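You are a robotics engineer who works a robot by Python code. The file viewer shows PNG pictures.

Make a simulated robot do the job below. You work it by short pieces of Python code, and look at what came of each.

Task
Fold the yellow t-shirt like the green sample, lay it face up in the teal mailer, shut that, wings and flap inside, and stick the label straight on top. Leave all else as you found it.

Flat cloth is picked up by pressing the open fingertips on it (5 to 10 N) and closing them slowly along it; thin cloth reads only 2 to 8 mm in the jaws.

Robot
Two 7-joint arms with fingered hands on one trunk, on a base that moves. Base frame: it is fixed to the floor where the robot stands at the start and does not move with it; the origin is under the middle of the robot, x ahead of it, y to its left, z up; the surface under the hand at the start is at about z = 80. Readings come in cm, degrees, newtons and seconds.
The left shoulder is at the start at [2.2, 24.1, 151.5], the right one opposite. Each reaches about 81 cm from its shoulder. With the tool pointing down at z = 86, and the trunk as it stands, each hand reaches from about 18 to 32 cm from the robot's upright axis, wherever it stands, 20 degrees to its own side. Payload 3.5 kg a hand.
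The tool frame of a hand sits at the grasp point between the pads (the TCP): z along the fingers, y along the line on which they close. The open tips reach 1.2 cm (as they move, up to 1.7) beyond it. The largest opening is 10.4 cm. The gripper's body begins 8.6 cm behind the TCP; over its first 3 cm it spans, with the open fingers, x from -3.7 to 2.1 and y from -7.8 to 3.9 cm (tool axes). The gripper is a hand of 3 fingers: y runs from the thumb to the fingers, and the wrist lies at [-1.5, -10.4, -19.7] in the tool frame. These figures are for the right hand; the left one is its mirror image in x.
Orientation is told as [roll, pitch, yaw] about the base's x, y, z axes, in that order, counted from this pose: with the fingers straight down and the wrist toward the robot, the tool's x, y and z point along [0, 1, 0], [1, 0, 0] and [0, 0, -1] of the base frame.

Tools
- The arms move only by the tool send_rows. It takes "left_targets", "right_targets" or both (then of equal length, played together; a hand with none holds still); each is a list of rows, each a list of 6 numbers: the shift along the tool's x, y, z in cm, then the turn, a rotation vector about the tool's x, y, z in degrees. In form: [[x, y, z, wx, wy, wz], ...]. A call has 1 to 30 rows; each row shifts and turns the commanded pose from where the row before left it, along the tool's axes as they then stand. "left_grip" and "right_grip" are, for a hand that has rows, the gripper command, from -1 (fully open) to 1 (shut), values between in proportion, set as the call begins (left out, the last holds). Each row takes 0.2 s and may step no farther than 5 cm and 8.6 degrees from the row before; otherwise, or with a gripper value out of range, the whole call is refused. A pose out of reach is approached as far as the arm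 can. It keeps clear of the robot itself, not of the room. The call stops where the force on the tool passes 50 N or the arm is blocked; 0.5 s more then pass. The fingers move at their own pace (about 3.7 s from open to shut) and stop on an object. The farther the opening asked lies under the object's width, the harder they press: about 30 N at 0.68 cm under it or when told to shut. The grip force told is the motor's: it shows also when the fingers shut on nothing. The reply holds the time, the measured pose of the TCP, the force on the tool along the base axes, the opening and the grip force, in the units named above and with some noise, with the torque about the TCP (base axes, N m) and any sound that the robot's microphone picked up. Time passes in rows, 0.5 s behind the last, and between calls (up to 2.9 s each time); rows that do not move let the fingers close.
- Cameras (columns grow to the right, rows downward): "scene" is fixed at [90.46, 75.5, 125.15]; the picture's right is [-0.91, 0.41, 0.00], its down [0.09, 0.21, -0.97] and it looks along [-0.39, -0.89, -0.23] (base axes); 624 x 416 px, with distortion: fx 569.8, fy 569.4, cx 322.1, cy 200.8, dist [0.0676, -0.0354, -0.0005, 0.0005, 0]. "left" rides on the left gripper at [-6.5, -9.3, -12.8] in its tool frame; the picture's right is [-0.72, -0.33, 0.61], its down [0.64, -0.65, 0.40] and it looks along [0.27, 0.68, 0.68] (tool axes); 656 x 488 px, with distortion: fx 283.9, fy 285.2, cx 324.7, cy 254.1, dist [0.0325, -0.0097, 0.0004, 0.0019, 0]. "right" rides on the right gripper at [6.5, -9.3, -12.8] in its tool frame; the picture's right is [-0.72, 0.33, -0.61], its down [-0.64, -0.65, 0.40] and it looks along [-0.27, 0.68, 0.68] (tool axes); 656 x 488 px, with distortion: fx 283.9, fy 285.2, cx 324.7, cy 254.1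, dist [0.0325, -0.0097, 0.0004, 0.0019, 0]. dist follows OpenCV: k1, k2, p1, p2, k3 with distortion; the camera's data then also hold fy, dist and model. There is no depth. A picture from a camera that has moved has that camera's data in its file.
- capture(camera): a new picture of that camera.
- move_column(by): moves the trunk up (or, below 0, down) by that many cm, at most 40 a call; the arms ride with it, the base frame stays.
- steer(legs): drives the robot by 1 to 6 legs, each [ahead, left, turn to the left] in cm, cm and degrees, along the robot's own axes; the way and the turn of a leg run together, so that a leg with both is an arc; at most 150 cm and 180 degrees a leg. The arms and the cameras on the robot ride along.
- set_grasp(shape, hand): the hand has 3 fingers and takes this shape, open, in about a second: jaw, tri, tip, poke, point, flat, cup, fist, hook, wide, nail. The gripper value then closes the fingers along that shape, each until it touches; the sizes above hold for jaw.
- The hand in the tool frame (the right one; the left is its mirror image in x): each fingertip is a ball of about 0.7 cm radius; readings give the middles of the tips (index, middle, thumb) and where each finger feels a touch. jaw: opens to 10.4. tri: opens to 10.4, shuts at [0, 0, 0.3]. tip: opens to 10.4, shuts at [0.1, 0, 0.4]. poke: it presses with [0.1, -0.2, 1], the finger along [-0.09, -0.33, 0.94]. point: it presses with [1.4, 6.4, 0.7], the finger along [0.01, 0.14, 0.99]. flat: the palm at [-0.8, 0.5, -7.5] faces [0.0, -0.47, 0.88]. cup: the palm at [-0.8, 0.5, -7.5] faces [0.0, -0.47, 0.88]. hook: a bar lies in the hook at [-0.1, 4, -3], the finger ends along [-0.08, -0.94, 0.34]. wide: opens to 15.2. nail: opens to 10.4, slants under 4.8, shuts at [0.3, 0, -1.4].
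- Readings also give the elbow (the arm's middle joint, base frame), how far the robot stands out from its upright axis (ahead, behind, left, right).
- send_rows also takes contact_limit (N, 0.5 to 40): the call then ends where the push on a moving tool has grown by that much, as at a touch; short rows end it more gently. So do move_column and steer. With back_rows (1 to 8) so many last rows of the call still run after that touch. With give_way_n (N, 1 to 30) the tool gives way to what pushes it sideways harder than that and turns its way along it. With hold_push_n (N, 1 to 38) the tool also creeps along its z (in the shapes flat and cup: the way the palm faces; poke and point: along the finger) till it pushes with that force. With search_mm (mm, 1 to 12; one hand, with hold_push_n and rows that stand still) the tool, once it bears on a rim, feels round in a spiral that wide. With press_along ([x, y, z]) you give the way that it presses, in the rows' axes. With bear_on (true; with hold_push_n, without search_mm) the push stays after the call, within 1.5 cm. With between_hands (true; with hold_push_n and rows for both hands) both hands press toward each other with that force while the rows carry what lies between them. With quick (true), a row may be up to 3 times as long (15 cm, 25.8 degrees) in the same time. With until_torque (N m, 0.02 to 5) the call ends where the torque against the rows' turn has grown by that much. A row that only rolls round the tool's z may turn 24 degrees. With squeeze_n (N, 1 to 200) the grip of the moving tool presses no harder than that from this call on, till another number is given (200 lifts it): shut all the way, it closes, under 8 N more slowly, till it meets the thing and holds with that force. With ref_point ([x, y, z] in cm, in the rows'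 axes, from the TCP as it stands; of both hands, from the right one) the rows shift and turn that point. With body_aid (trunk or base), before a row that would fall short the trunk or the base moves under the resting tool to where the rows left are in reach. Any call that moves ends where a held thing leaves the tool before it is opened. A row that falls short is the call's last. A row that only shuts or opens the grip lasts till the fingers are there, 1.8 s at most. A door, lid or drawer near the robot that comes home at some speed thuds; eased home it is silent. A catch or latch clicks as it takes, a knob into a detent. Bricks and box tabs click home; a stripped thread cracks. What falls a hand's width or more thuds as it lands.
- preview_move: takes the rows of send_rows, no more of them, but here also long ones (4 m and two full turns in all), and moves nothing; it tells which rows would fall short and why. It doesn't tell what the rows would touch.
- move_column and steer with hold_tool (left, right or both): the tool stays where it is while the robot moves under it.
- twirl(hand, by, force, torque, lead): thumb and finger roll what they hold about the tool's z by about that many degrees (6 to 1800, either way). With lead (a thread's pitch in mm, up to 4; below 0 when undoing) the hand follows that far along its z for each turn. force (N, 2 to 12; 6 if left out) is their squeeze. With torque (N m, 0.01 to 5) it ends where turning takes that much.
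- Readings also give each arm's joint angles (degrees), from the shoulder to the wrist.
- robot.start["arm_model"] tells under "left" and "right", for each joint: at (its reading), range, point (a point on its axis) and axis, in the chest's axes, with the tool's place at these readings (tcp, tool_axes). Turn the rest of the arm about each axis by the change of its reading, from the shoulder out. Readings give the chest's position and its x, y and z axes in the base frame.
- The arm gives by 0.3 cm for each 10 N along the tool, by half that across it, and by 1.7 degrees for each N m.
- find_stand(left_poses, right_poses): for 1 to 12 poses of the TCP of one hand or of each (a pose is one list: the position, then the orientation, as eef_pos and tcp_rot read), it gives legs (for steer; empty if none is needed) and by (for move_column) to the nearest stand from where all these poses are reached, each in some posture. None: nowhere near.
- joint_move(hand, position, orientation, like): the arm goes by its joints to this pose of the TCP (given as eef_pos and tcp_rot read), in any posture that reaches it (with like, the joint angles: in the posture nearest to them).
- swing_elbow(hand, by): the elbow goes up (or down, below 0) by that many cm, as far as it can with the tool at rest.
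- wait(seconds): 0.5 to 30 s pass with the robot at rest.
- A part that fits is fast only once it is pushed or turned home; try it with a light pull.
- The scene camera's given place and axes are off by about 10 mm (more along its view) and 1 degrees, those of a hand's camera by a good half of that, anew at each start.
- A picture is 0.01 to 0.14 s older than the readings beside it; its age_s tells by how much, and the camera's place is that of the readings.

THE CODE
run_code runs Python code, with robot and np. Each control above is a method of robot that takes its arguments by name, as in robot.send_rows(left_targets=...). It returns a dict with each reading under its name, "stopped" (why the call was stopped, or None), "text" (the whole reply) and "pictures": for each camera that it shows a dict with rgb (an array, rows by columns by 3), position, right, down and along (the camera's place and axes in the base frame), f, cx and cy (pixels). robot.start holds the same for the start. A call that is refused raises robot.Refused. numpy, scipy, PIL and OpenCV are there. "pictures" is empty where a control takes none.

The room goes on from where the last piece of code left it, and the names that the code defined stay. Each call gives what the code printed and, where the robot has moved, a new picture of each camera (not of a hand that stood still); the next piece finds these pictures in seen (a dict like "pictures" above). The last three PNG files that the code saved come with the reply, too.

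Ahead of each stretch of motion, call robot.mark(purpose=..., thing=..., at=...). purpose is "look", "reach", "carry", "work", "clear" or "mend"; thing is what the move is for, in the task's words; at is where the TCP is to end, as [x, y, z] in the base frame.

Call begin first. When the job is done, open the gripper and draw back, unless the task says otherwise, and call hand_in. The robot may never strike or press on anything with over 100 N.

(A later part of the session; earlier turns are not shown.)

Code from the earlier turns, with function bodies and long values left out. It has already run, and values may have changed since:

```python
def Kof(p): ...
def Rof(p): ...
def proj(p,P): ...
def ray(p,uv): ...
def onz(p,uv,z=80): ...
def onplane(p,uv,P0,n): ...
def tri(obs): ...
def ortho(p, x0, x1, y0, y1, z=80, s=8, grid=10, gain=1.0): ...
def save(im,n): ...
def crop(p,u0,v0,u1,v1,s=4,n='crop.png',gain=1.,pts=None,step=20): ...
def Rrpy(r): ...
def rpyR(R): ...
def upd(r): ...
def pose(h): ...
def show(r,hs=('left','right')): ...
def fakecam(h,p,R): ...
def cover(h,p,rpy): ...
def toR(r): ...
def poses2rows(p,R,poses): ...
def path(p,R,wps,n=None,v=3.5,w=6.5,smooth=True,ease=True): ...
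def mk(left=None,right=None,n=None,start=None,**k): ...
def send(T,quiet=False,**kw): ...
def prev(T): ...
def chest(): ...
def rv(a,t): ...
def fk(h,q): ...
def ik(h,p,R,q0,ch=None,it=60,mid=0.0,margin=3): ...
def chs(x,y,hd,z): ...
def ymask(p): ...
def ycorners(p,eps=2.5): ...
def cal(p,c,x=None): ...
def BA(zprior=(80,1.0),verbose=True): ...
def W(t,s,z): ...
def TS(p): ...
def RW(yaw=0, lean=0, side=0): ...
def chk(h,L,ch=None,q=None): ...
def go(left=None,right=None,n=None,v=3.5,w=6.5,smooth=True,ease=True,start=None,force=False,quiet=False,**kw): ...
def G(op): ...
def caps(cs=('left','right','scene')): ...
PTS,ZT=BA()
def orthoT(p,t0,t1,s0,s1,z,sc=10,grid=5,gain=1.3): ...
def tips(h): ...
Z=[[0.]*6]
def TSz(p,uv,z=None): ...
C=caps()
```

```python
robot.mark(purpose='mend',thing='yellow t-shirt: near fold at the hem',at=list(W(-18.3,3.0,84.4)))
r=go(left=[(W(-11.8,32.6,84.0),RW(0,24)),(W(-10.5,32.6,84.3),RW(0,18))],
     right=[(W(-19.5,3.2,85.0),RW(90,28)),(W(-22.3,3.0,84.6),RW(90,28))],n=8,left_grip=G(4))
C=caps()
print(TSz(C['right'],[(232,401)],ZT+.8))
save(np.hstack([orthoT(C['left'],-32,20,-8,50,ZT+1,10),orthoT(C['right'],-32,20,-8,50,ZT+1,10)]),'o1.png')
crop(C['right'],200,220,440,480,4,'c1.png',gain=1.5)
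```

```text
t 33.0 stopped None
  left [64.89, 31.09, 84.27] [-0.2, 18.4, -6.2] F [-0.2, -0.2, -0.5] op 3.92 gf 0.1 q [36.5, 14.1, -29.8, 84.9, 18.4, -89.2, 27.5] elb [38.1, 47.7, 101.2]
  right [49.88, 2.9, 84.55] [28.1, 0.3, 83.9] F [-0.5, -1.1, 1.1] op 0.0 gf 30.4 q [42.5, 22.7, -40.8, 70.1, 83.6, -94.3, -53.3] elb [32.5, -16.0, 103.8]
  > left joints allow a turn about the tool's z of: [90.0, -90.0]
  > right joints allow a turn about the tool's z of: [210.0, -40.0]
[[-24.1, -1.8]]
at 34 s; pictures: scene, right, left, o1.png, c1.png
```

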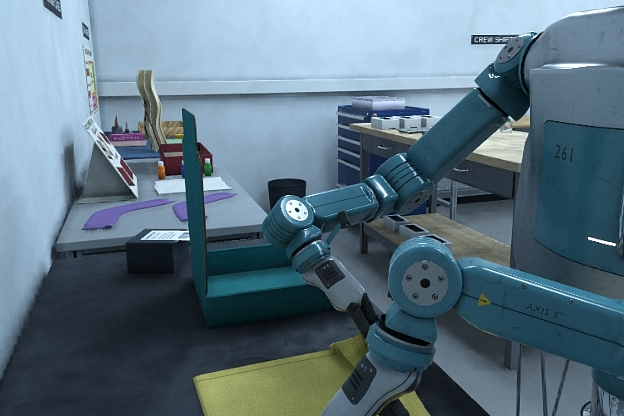

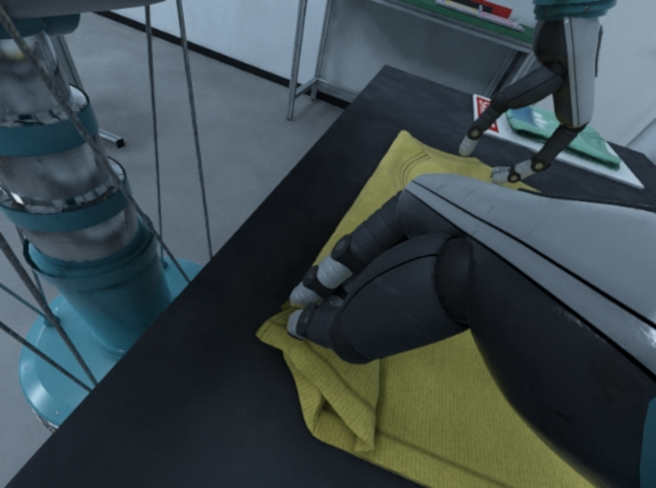

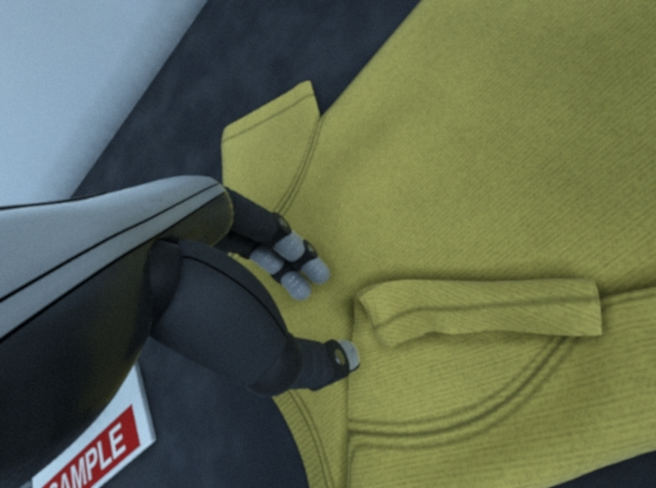

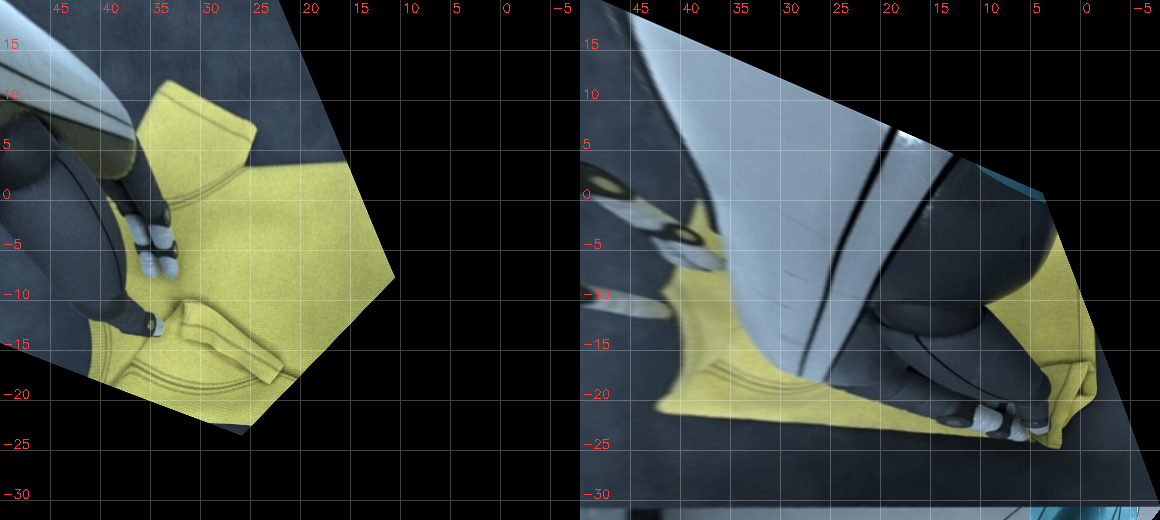

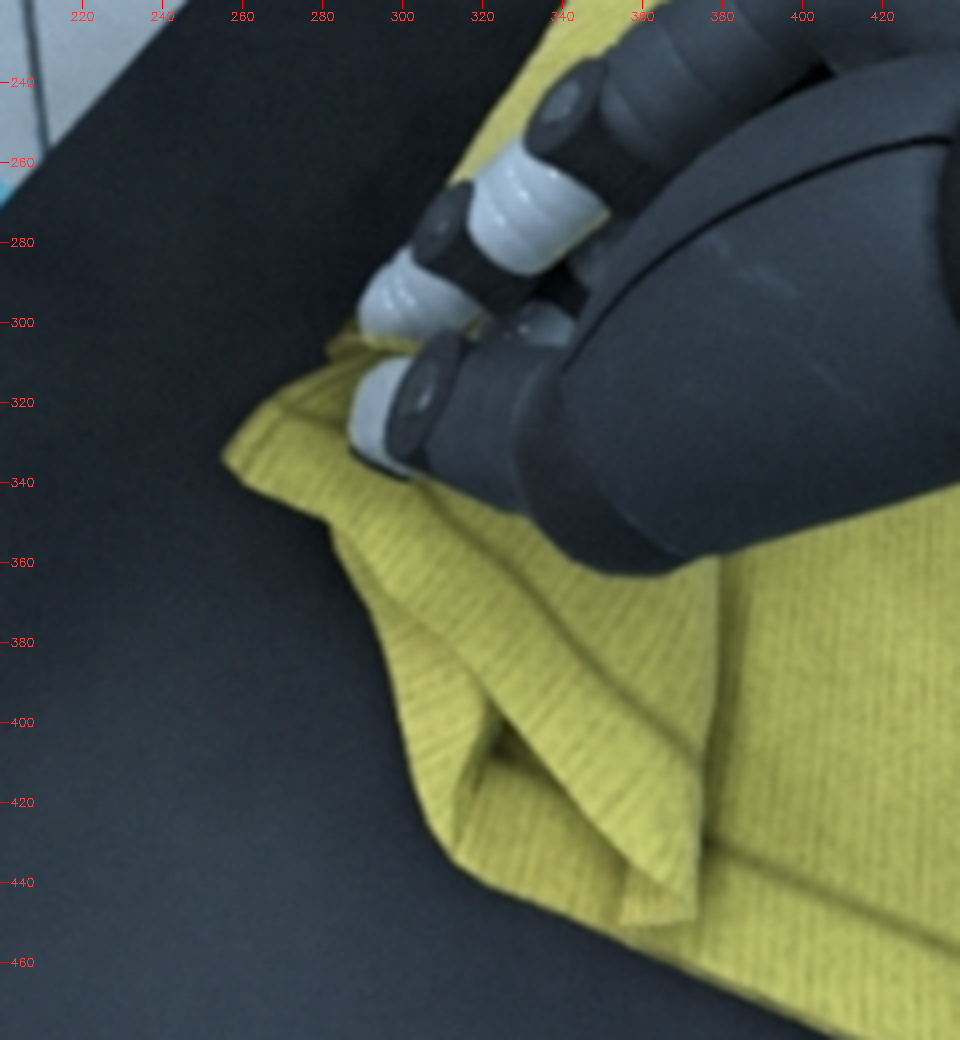

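```python
robot.mark(purpose='work',thing='yellow t-shirt: lay the near hem flap in',at=list(W(-17.0,3.6,82.9)))
r=go(right=[(W(-19.8,3.3,84.0),RW(90,31)),(W(-17.0,3.6,82.9),RW(90,34))],n=6)
C=caps()
save(np.hstack([orthoT(C['left'],-32,20,-8,50,ZT+1,10),orthoT(C['right'],-32,20,-8,50,ZT+1,10)]),'o1.png')
crop(C['right'],200,220,440,480,4,'c1.png',gain=1.5)
```

```text
t 36.1 stopped None
  right [55.23, 2.89, 82.97] [34.0, -0.1, 83.4] F [-1.6, -0.6, 1.7] op 0.0 gf 29.9 q [63.0, 3.5, -42.0, 13.6, 80.1, -95.9, -78.2] elb [41.2, -7.0, 110.9]
  > right joints allow a turn about the tool's z of: [0.0, 0.0]
at 36 s; pictures: scene, right, o1.png, c1.png
```

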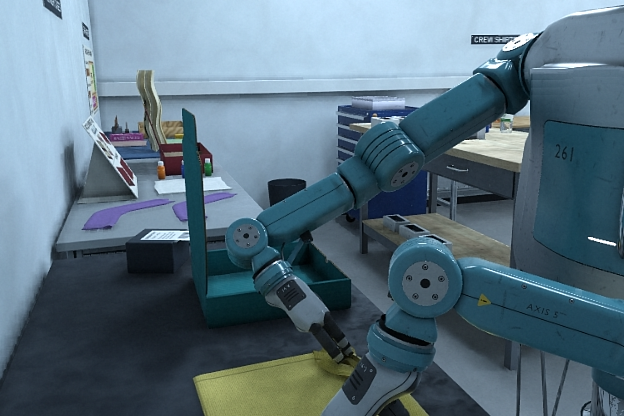

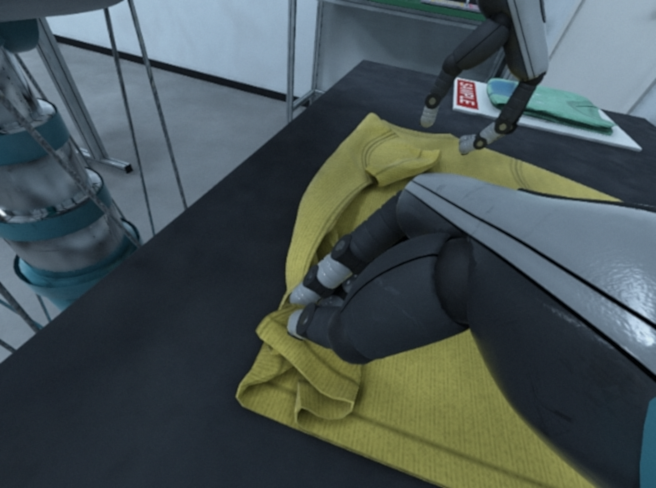

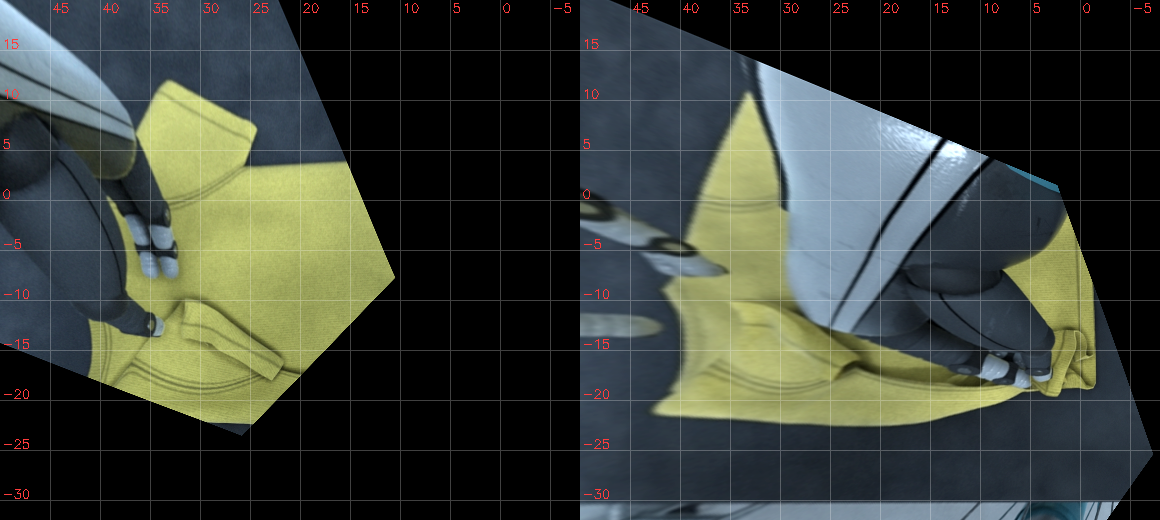

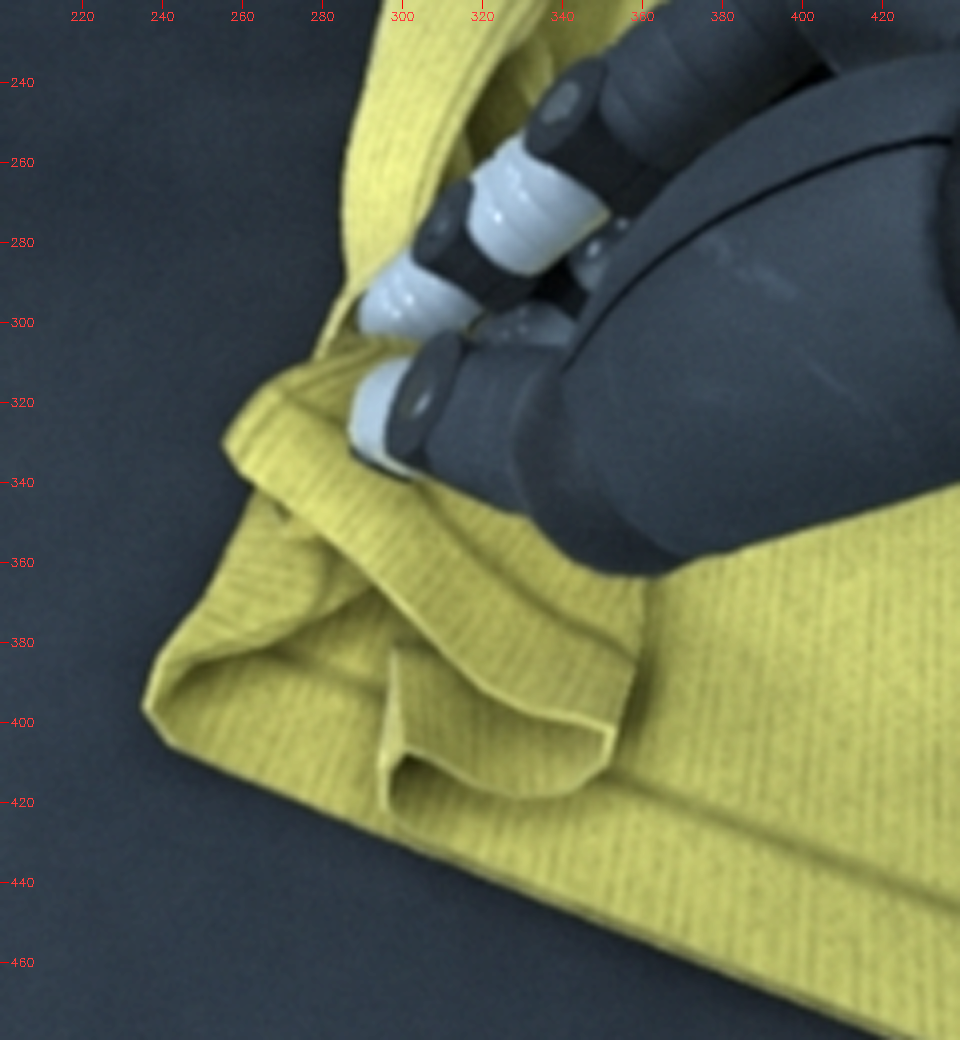

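```python
robot.mark(purpose='clear',thing='yellow t-shirt, near hem corner',at=list(W(-18,3.6,83.2)))
r=go(right=[(W(-17.9,3.6,83.1),RW(90,30))],n=6,right_grip=G(3.2),quiet=True)
robot.mark(purpose='reach',thing='yellow t-shirt, far sleeve and hem corner',at=list(W(8.7,32.3,81.5)))
r=go(left=[(W(-6,32.4,87),RW(0,8)),(W(1.2,32.3,87.5),RW(0))],right=[(W(-17.2,3.4,86.5),RW(80,20)),(W(-5,2,87.5),RW(0))],left_grip=G(3.2))
r=upd(robot.steer(legs=[[7,0,0]]));show(r);print(r['robot x, y, heading'])
C=caps()
save(np.hstack([orthoT(C['left'],-32,20,-8,50,ZT+.5,10),orthoT(C['right'],-32,20,-8,50,ZT+.5,10)]),'o1.png')
crop(C['scene'],180,290,560,416,3,'c1.png',gain=1.3)
print(ycorners(C['left']),ycorners(C['right']))
```

```text
t 41.8 stopped None
  left [76.4, 29.48, 87.58] [-0.2, -0.3, -5.9] F [0.4, 0.1, 0.6] op 3.33 gf 0.1 q [46.9, 12.3, -34.2, 70.3, 13.6, -67.6, 29.4] elb [42.0, 46.2, 104.5]
  right [67.02, 0.03, 87.46] [-0.2, 0.0, -6.5] F [-0.2, -0.2, 0.2] op 3.25 gf 0.0 q [39.5, 17.0, -38.8, 88.3, 11.6, -75.7, 37.6] elb [32.2, -13.2, 102.2]
  > left joints allow a turn about the tool's z of: [70.0, -70.0]
  > right joints allow a turn about the tool's z of: [90.0, -100.0]
t 43.1 stopped None
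  left [83.41, 28.71, 87.5] [-0.2, -0.2, -5.8] F [0.4, 0.1, -0.5] op 3.33 gf 0.0 q [46.8, 12.4, -34.2, 70.3, 13.6, -67.6, 29.4] elb [49.0, 45.4, 104.5]
  right [74.05, -0.76, 87.41] [-0.2, 0.0, -6.4] F [0.1, 0.6, 0.0] op 3.25 gf 0.0 q [39.5, 17.0, -38.8, 88.3, 11.6, -75.7, 37.5] elb [39.2, -14.0, 102.2]
[19.55, 19.34, -6.6]
[[[655.4, 235.1], [509.9, 332.1], [481.6, 272.1], [347.4, 298.4], [342.1, 329.9], [353.1, 341.6], [354.9, 356.4], [341.6, 373.9], [344.4, 487.4], [655.4, 487.4]]] [[[-0.4, 112.1], [-0.4, 487.4], [230.1, 487.4], [279.9, 366.1], [275.6, 357.4], [277.9, 341.6], [283.1, 334.9], [293.9, 331.4], [295.9, 319.9]], [[-0.4, 7.1], [-0.4, 66.6], [25.9, 67.1], [24.9, 57.1]]]
at 43 s; pictures: scene, right, left, o1.png, c1.png
```

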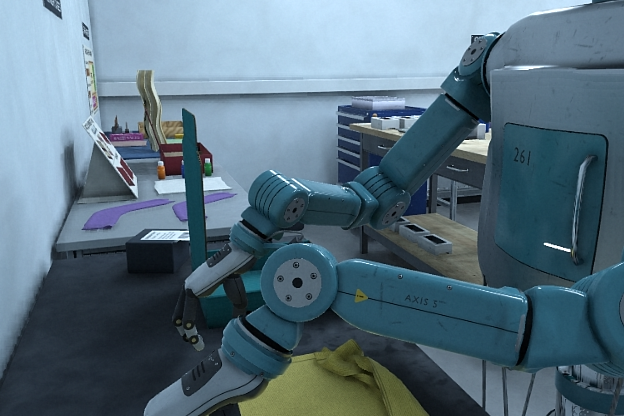

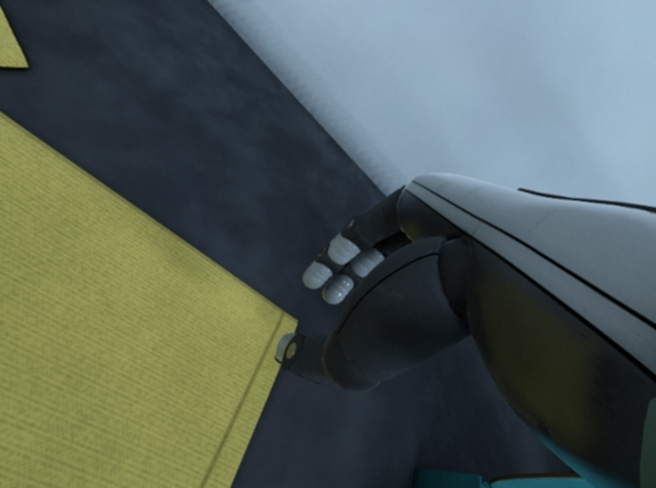

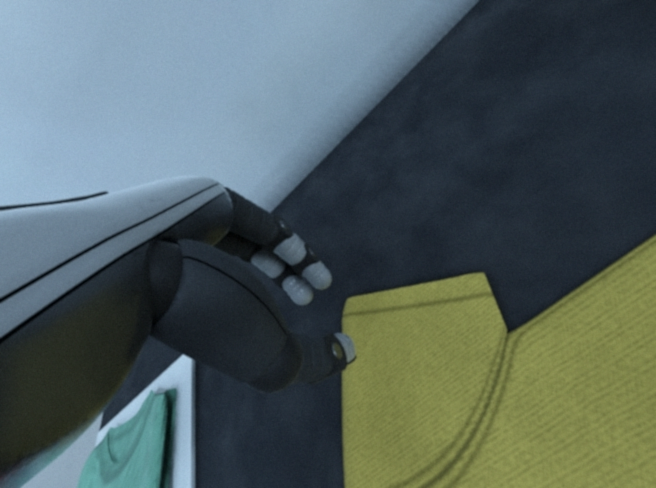

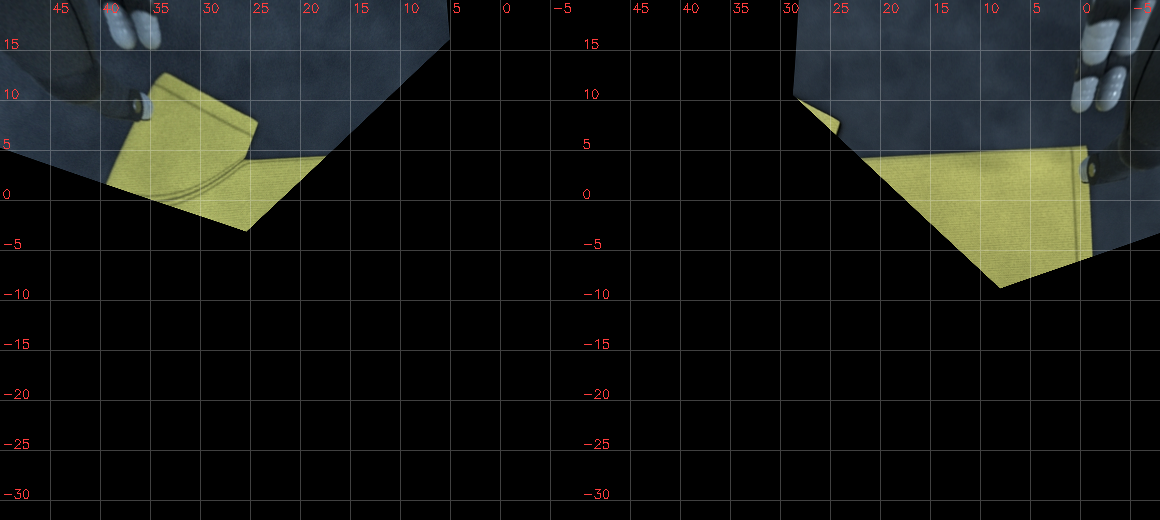

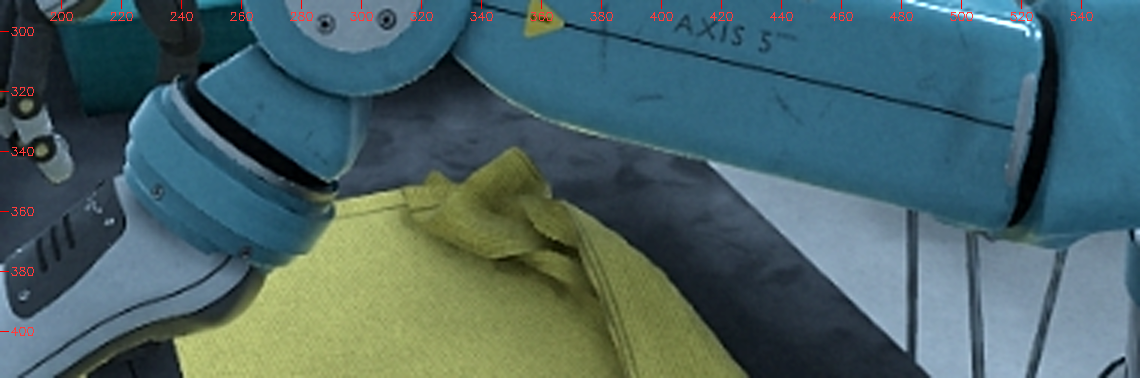

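```python
r=go(left=[(W(8.5,32.2,81.75),RW(0,-1.5))],right=[(W(2.2,2.0,81.75),RW(0,-1.5))],n=5,quiet=True)
r=send({'left_targets':Z*6,'right_targets':Z*6},hold_push_n=7)
sh=[[0,-.33,0,0,0,0]]*5+Z*3
r=send({'left_targets':sh,'right_targets':sh},hold_push_n=7,left_grip=1,right_grip=1)
print(TS(tips('left')).round(1),TS(tips('right')).round(1))
C=caps()
save(np.hstack([crop(C['left'],220,180,520,480,2,None,gain=1.3),crop(C['right'],140,180,440,480,2,None,gain=1.3)]),'c1.png')
save(np.hstack([orthoT(C['left'],-12,20,-8,50,ZT+.5,10),orthoT(C['right'],-12,20,-8,50,ZT+.5,10)]),'o1.png')
```

```text
t 46.9 stopped None
  left [83.72, 28.54, 81.4] [-0.2, -1.4, -6.4] F [-0.6, -0.7, 6.7] op 3.11 gf 0.1 q [45.1, 9.5, -35.2, 58.6, 10.7, -54.6, 29.3] elb [48.3, 44.0, 103.6]
  right [74.1, -0.67, 81.34] [0.0, -1.5, -6.4] F [-0.7, 0.2, 7.8] op 3.22 gf 0.0 q [35.7, 15.3, -40.1, 79.6, 7.0, -63.7, 39.0] elb [37.8, -12.9, 100.8]
  > left_mean force: [-0.52, -0.31, 4.83]
  > right_mean force: [-0.55, -0.07, 4.89]
  > left joints allow a turn about the tool's z of: [50.0, -50.0]
  > right joints allow a turn about the tool's z of: [80.0, -90.0]
t 49.0 stopped None
  left [82.18, 28.72, 81.36] [-0.2, -1.8, -6.4] F [0.1, -0.1, 8.7] op 0.0 gf 29.3 q [41.6, 11.3, -35.1, 65.3, 9.5, -56.9, 30.8] elb [47.0, 45.1, 102.5]
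  right [72.58, -0.49, 81.37] [0.0, -1.8, -6.4] F [0.0, -0.2, 7.6] op 0.0 gf 30.1 q [33.0, 16.6, -40.1, 84.3, 5.8, -65.3, 40.2] elb [36.5, -13.4, 100.2]
  > left_mean force: [1.35, -0.71, 7.87]
  > right_mean force: [1.13, -0.11, 7.9]
  > left joints allow a turn about the tool's z of: [60.0, -60.0]
  > right joints allow a turn about the tool's z of: [90.0, -100.0]
[[ 7.1 31.5 81. ]
 [ 7.2 33.3 80.9]
 [ 6.1 32.3 81.1]] [[ 1.   2.8 81. ]
 [ 0.7  1.1 81.1]
 [-0.1  2.1 81.1]]
at 49 s; pictures: scene, right, left, c1.png, o1.png
```

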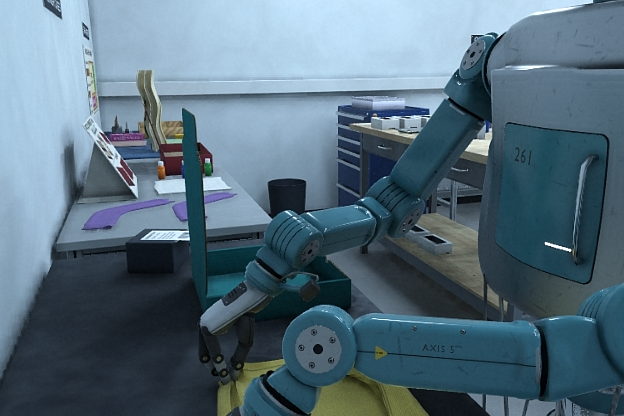

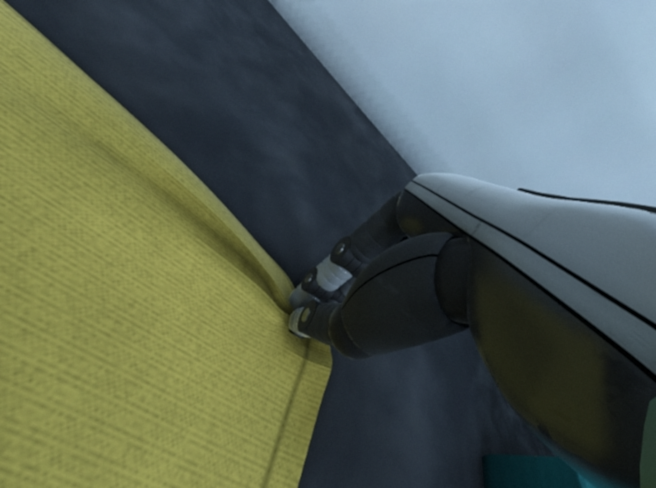

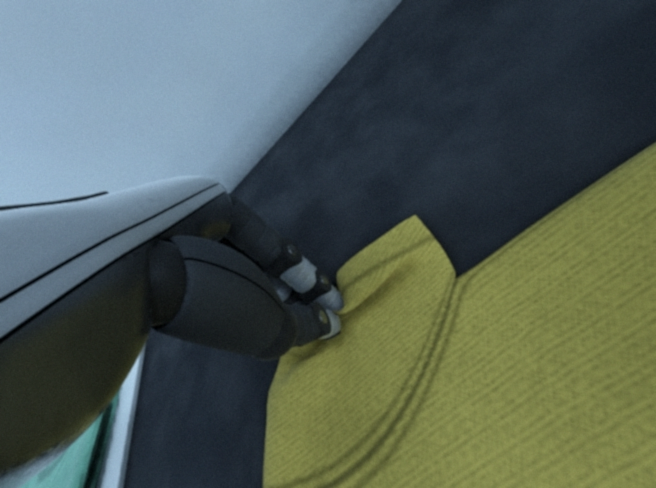

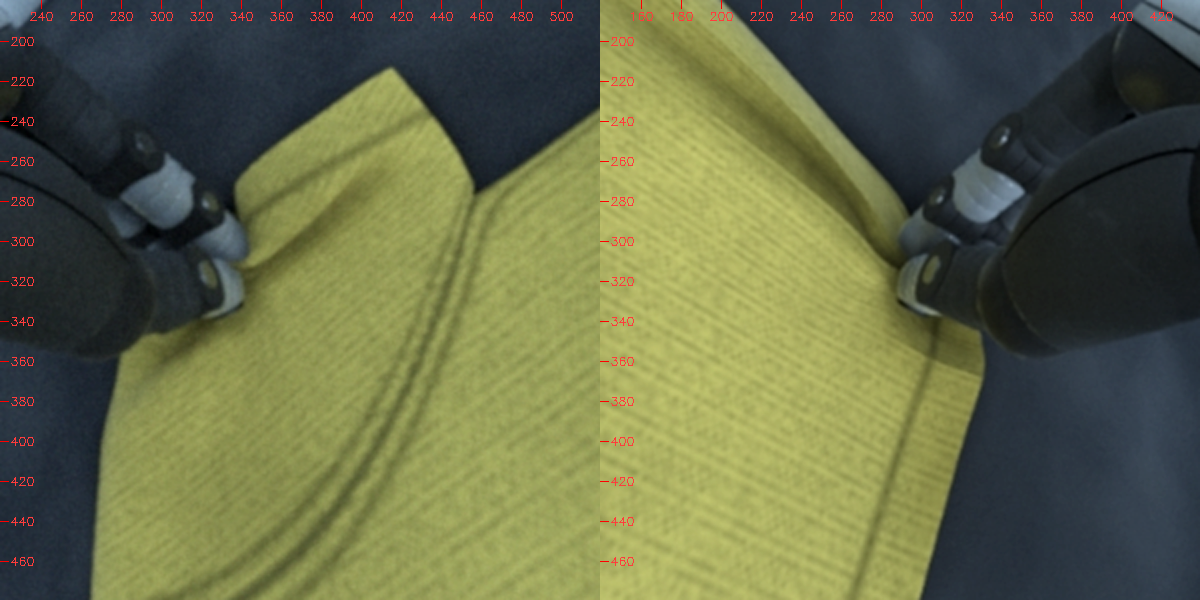

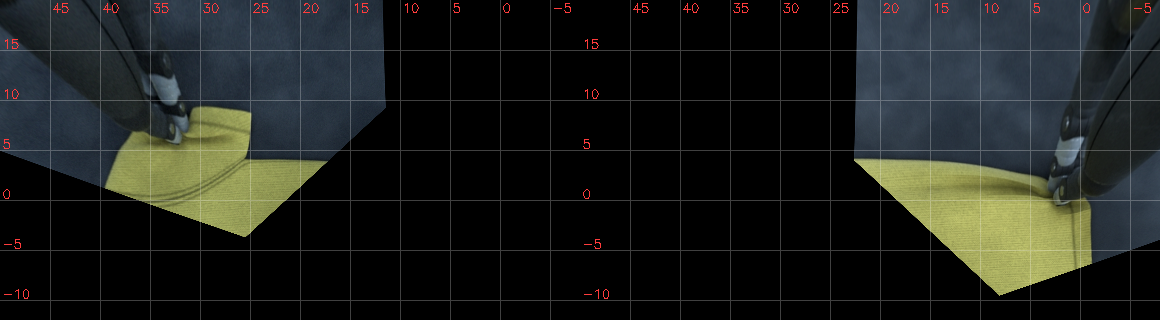

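```python
robot.mark(purpose='work',thing='yellow t-shirt: fold the far side',at=list(W(-13.4,32.0,83.9)))
r=go(left=[(W(5.0,32.2,85.8),RW(0,-4)),(W(1.0,32.2,89.5),RW(0,-8)),(W(-4,32.1,90.5),RW(0,-12)),(W(-10,32,88),RW(0,-17)),(W(-13.4,32,83.9),RW(0,-20))],
     right=[(W(0.3,2.1,82.5),RW(0,-6)),(W(-0.9,2.2,83.4),RW(0,-12)),(W(-2.5,2.3,83.8),RW(0,-18)),(W(-3.9,2.5,83.3),RW(0,-25)),(W(-4.6,2.6,82.6),RW(0,-30))],n=20)
C=caps()
save(np.hstack([orthoT(C['left'],-32,20,-8,50,ZT+1,10),orthoT(C['right'],-32,20,-8,50,ZT+1,10)]),'o1.png')
crop(C['scene'],180,290,560,416,3,'c1.png',gain=1.3)
```

```text
t 54.0 stopped None
  left [61.69, 30.78, 83.53] [0.2, -19.7, -6.0] F [0.6, -0.6, 0.7] op 0.0 gf 29.8 q [-1.7, 27.2, -37.4, 121.2, -26.9, -59.7, 54.6] elb [27.3, 55.2, 97.5]
  right [67.34, 0.58, 82.25] [0.1, -29.6, -6.2] F [1.0, -0.9, 3.2] op 0.0 gf 29.2 q [8.8, 19.6, -38.7, 101.2, -37.4, -45.9, 63.0] elb [24.8, -13.7, 96.3]
  > left joints allow a turn about the tool's z of: [310.0, -50.0]
  > right joints allow a turn about the tool's z of: [40.0, -110.0]
at 54 s; pictures: scene, right, left, o1.png, c1.png
```

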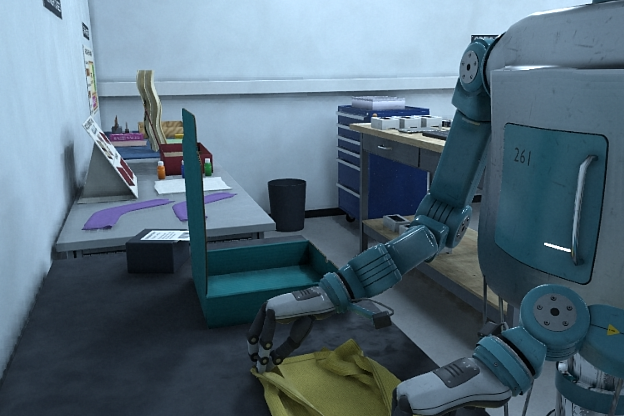

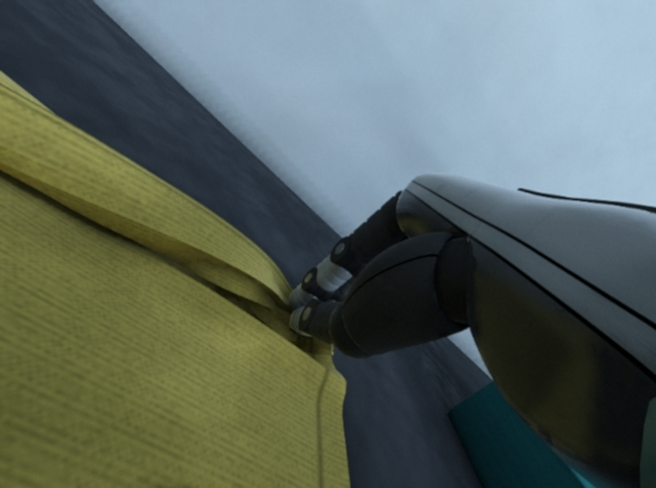

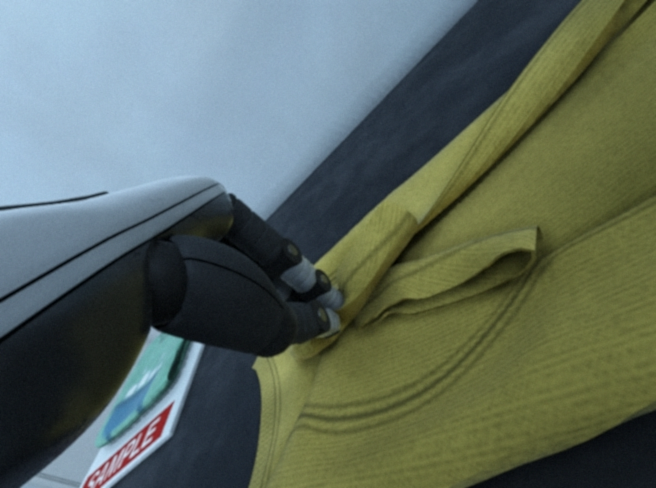

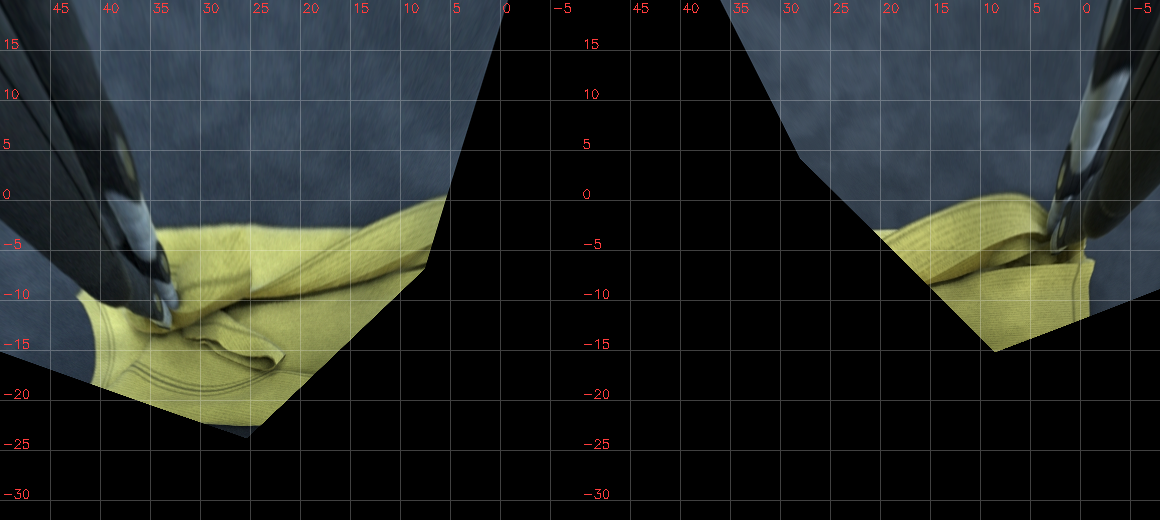

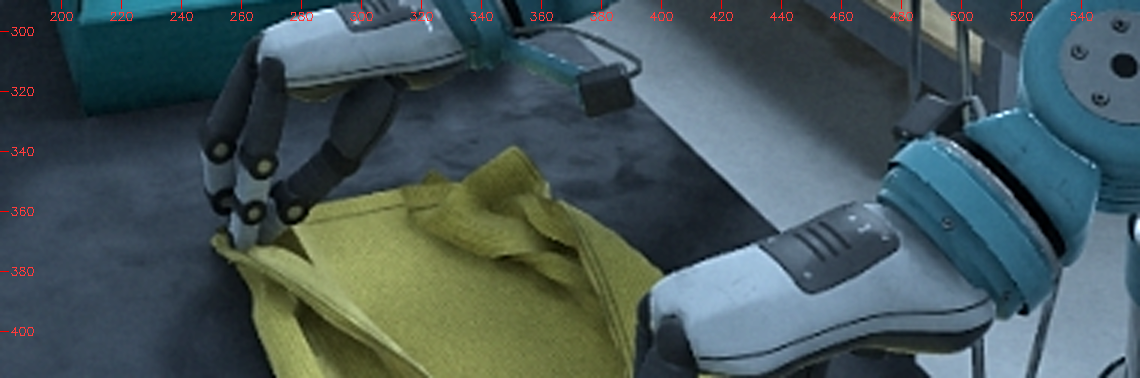

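```python
for z in(.5,1): print(z,TSz(C['scene'],[(261,392),(265,403),(270,415)],ZT+z))
for z in(.7,1.2,1.7): print(z,TSz(C['left'],[(318,262),(380,203),(440,150),(503,96)],ZT+z),'near',TSz(C['left'],[(490,487),(570,445),(655,409)],ZT+z))
print('lump',[TSz(C['scene'],[(351,339)],ZT+z) for z in(1,2,3,4)])
save(orthoT(C['scene'],-28,10,-8,25,ZT+.7,20),'o1.png')
```

```text
0.5 [[-3.5, 7.2], [-3.5, 10.1], [-3.5, 13.1]]
1 [[-3.4, 8.1], [-3.3, 10.9], [-3.3, 13.8]]
0.7 [[-2.6, 34.1], [-2.0, 26.1], [-2.2, 19.6], [-2.5, 14.0]] near [[-22.5, 28.9], [-22.5, 26.2], [-22.5, 24.0]]
1.2 [[-3.7, 33.7], [-3.1, 26.0], [-3.2, 19.9], [-3.5, 14.5]] near [[-22.7, 28.7], [-22.6, 26.2], [-22.7, 24.1]]
1.7 [[-4.7, 33.3], [-4.2, 26.0], [-4.3, 20.1], [-4.6, 15.0]] near [[-22.9, 28.6], [-22.8, 26.2], [-22.9, 24.1]]
lump [[[-21.1, -2.8]], [[-20.3, -0.9]], [[-19.6, 1.0]], [[-18.9, 2.9]]]
at 54 s; pictures: o1.png
```

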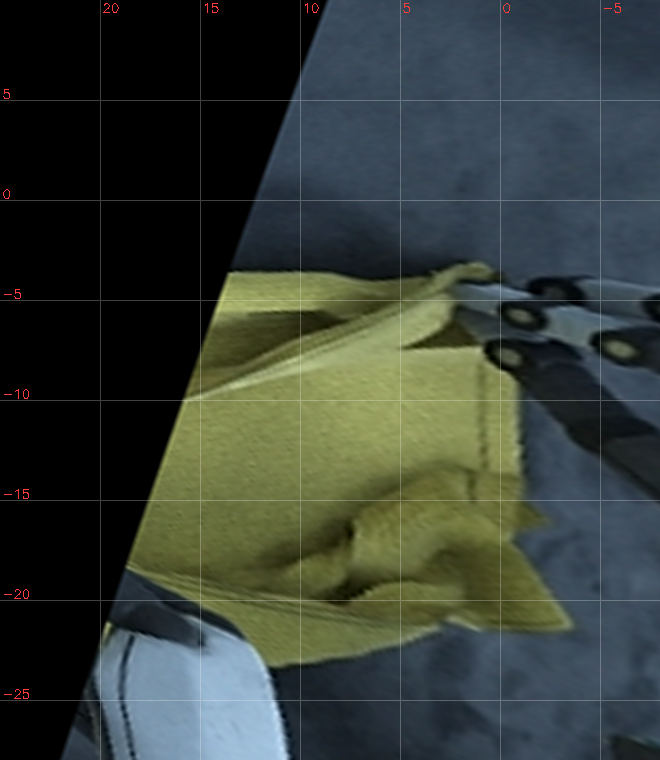

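```python
r=go(left=[(W(-13.9,32.1,83.7),RW(0,-20)),(W(-15.8,32.3,83.5),RW(0,-20))],
     right=[(W(-5.3,2.6,82.6),RW(0,-18)),(W(-5.6,2.0,85.2),RW(0,-5))],n=9,right_grip=G(3))
C=caps()
save(np.hstack([orthoT(C['left'],-32,10,-8,50,ZT+1.2,10),orthoT(C['right'],-32,10,-8,50,ZT+1,10)]),'o1.png')
crop(C['scene'],220,300,460,416,5,'c1.png',gain=1.3)
for z in(.7,): print(z,TSz(C['scene'],[(261,392),(265,403),(270,415)],ZT+z))
```

```text
t 56.2 stopped None
  left [59.54, 31.34, 83.5] [0.0, -20.1, -6.4] F [0.5, -0.3, 0.7] op 0.0 gf 30.1 q [-5.6, 29.5, -37.9, 124.2, -29.7, -58.9, 57.0] elb [25.7, 56.5, 98.1]
  right [66.36, 0.07, 85.16] [0.1, -5.2, -6.1] F [-0.2, -0.5, -0.4] op 3.08 gf 0.1 q [22.7, 21.8, -38.1, 107.4, 0.5, -74.8, 42.8] elb [31.3, -15.5, 98.4]
  > left joints allow a turn about the tool's z of: [310.0, -50.0]
  > right joints allow a turn about the tool's z of: [80.0, -210.0]
0.7 [[-3.5, 7.6], [-3.4, 10.4], [-3.4, 13.4]]
at 56 s; pictures: scene, right, left, o1.png, c1.png
```

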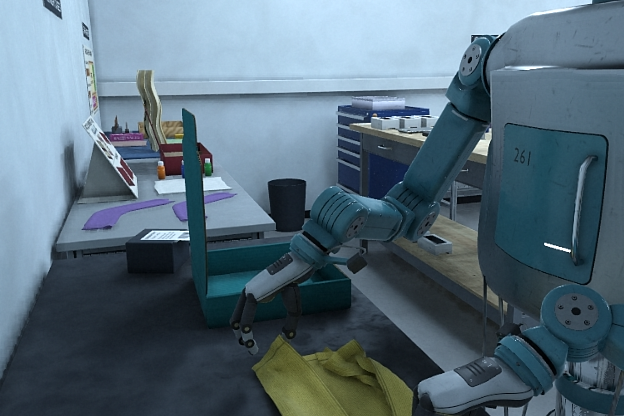

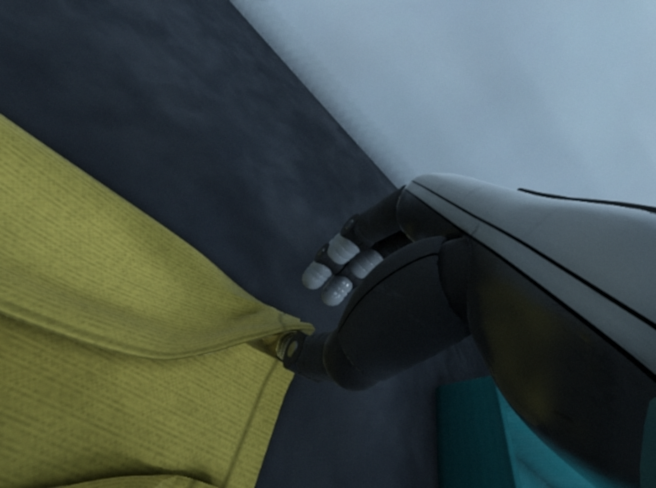

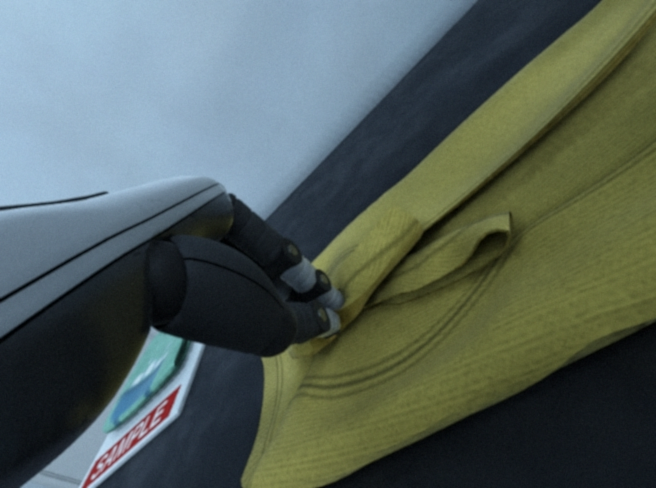

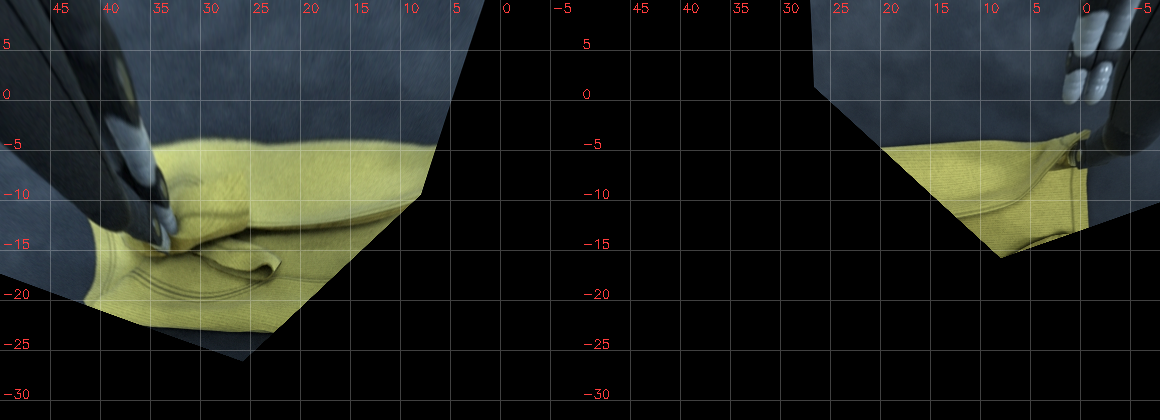

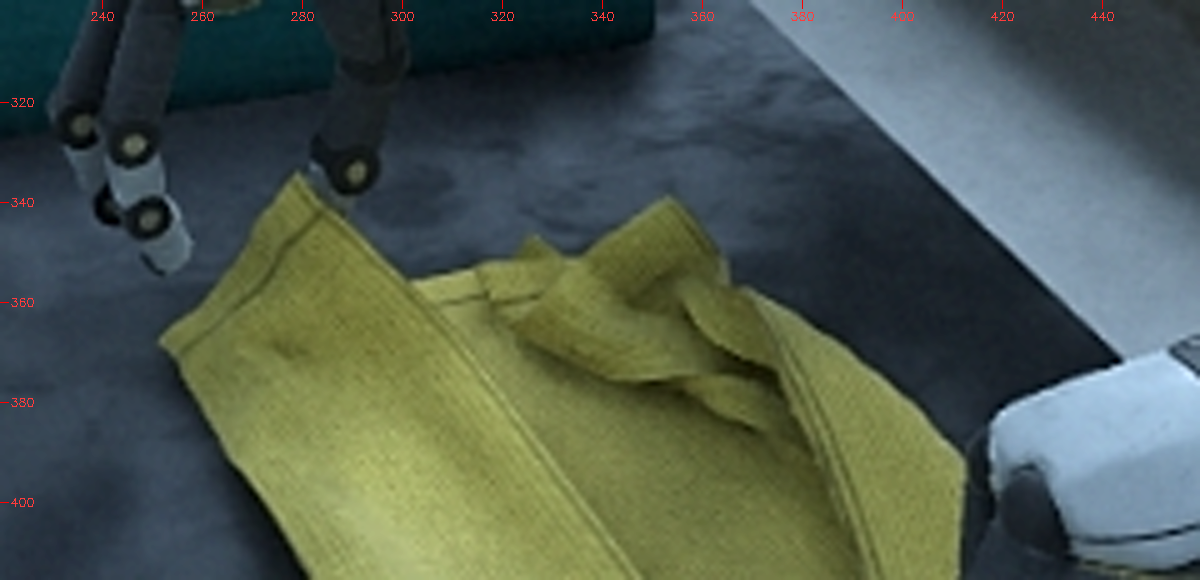

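```python
robot.mark(purpose='mend',thing='yellow t-shirt: bunched near hem corner',at=list(W(-19,-1,87)))
r=go(left=[(W(-16.4,32.3,83.7),RW(0,-14)),(W(-17.5,32.6,85.6),RW(0,-6)),(W(-19,35,88.5),RW(0,0))],
     right=[(W(-9,1.6,84.6),RW(0,-2)),(W(-13,1,85.2),RW(0,2)),(W(-19,-1,87.5),RW(0,5))],n=12,left_grip=G(3.2))
C=caps()
save(np.hstack([orthoT(C['left'],-30,5,-8,50,ZT+1.2,10),orthoT(C['right'],-30,5,-8,50,ZT+1,10)]),'o1.png')
crop(C['scene'],220,300,460,416,5,'c1.png',gain=1.3)
crop(C['right'],100,180,400,480,3,'c2.png',gain=1.5)
```

```text
t 59.1 stopped None
  left [56.61, 34.34, 88.5] [-0.2, 0.1, -6.4] F [0.6, -0.7, -0.2] op 3.22 gf 0.0 q [3.0, 33.0, -30.1, 137.5, 2.9, -88.1, 43.4] elb [30.2, 57.9, 99.1]
  right [52.76, -1.44, 87.52] [-0.3, 4.9, -6.2] F [0.0, 0.3, -0.6] op 3.08 gf 0.0 q [9.3, 31.6, -35.1, 133.6, 6.1, -92.7, 45.4] elb [24.3, -19.6, 98.9]
  > left joints allow a turn about the tool's z of: [260.0, -60.0]
  > right joints allow a turn about the tool's z of: [50.0, -250.0]
at 59 s; pictures: scene, right, left, o1.png, c1.png, c2.png
```

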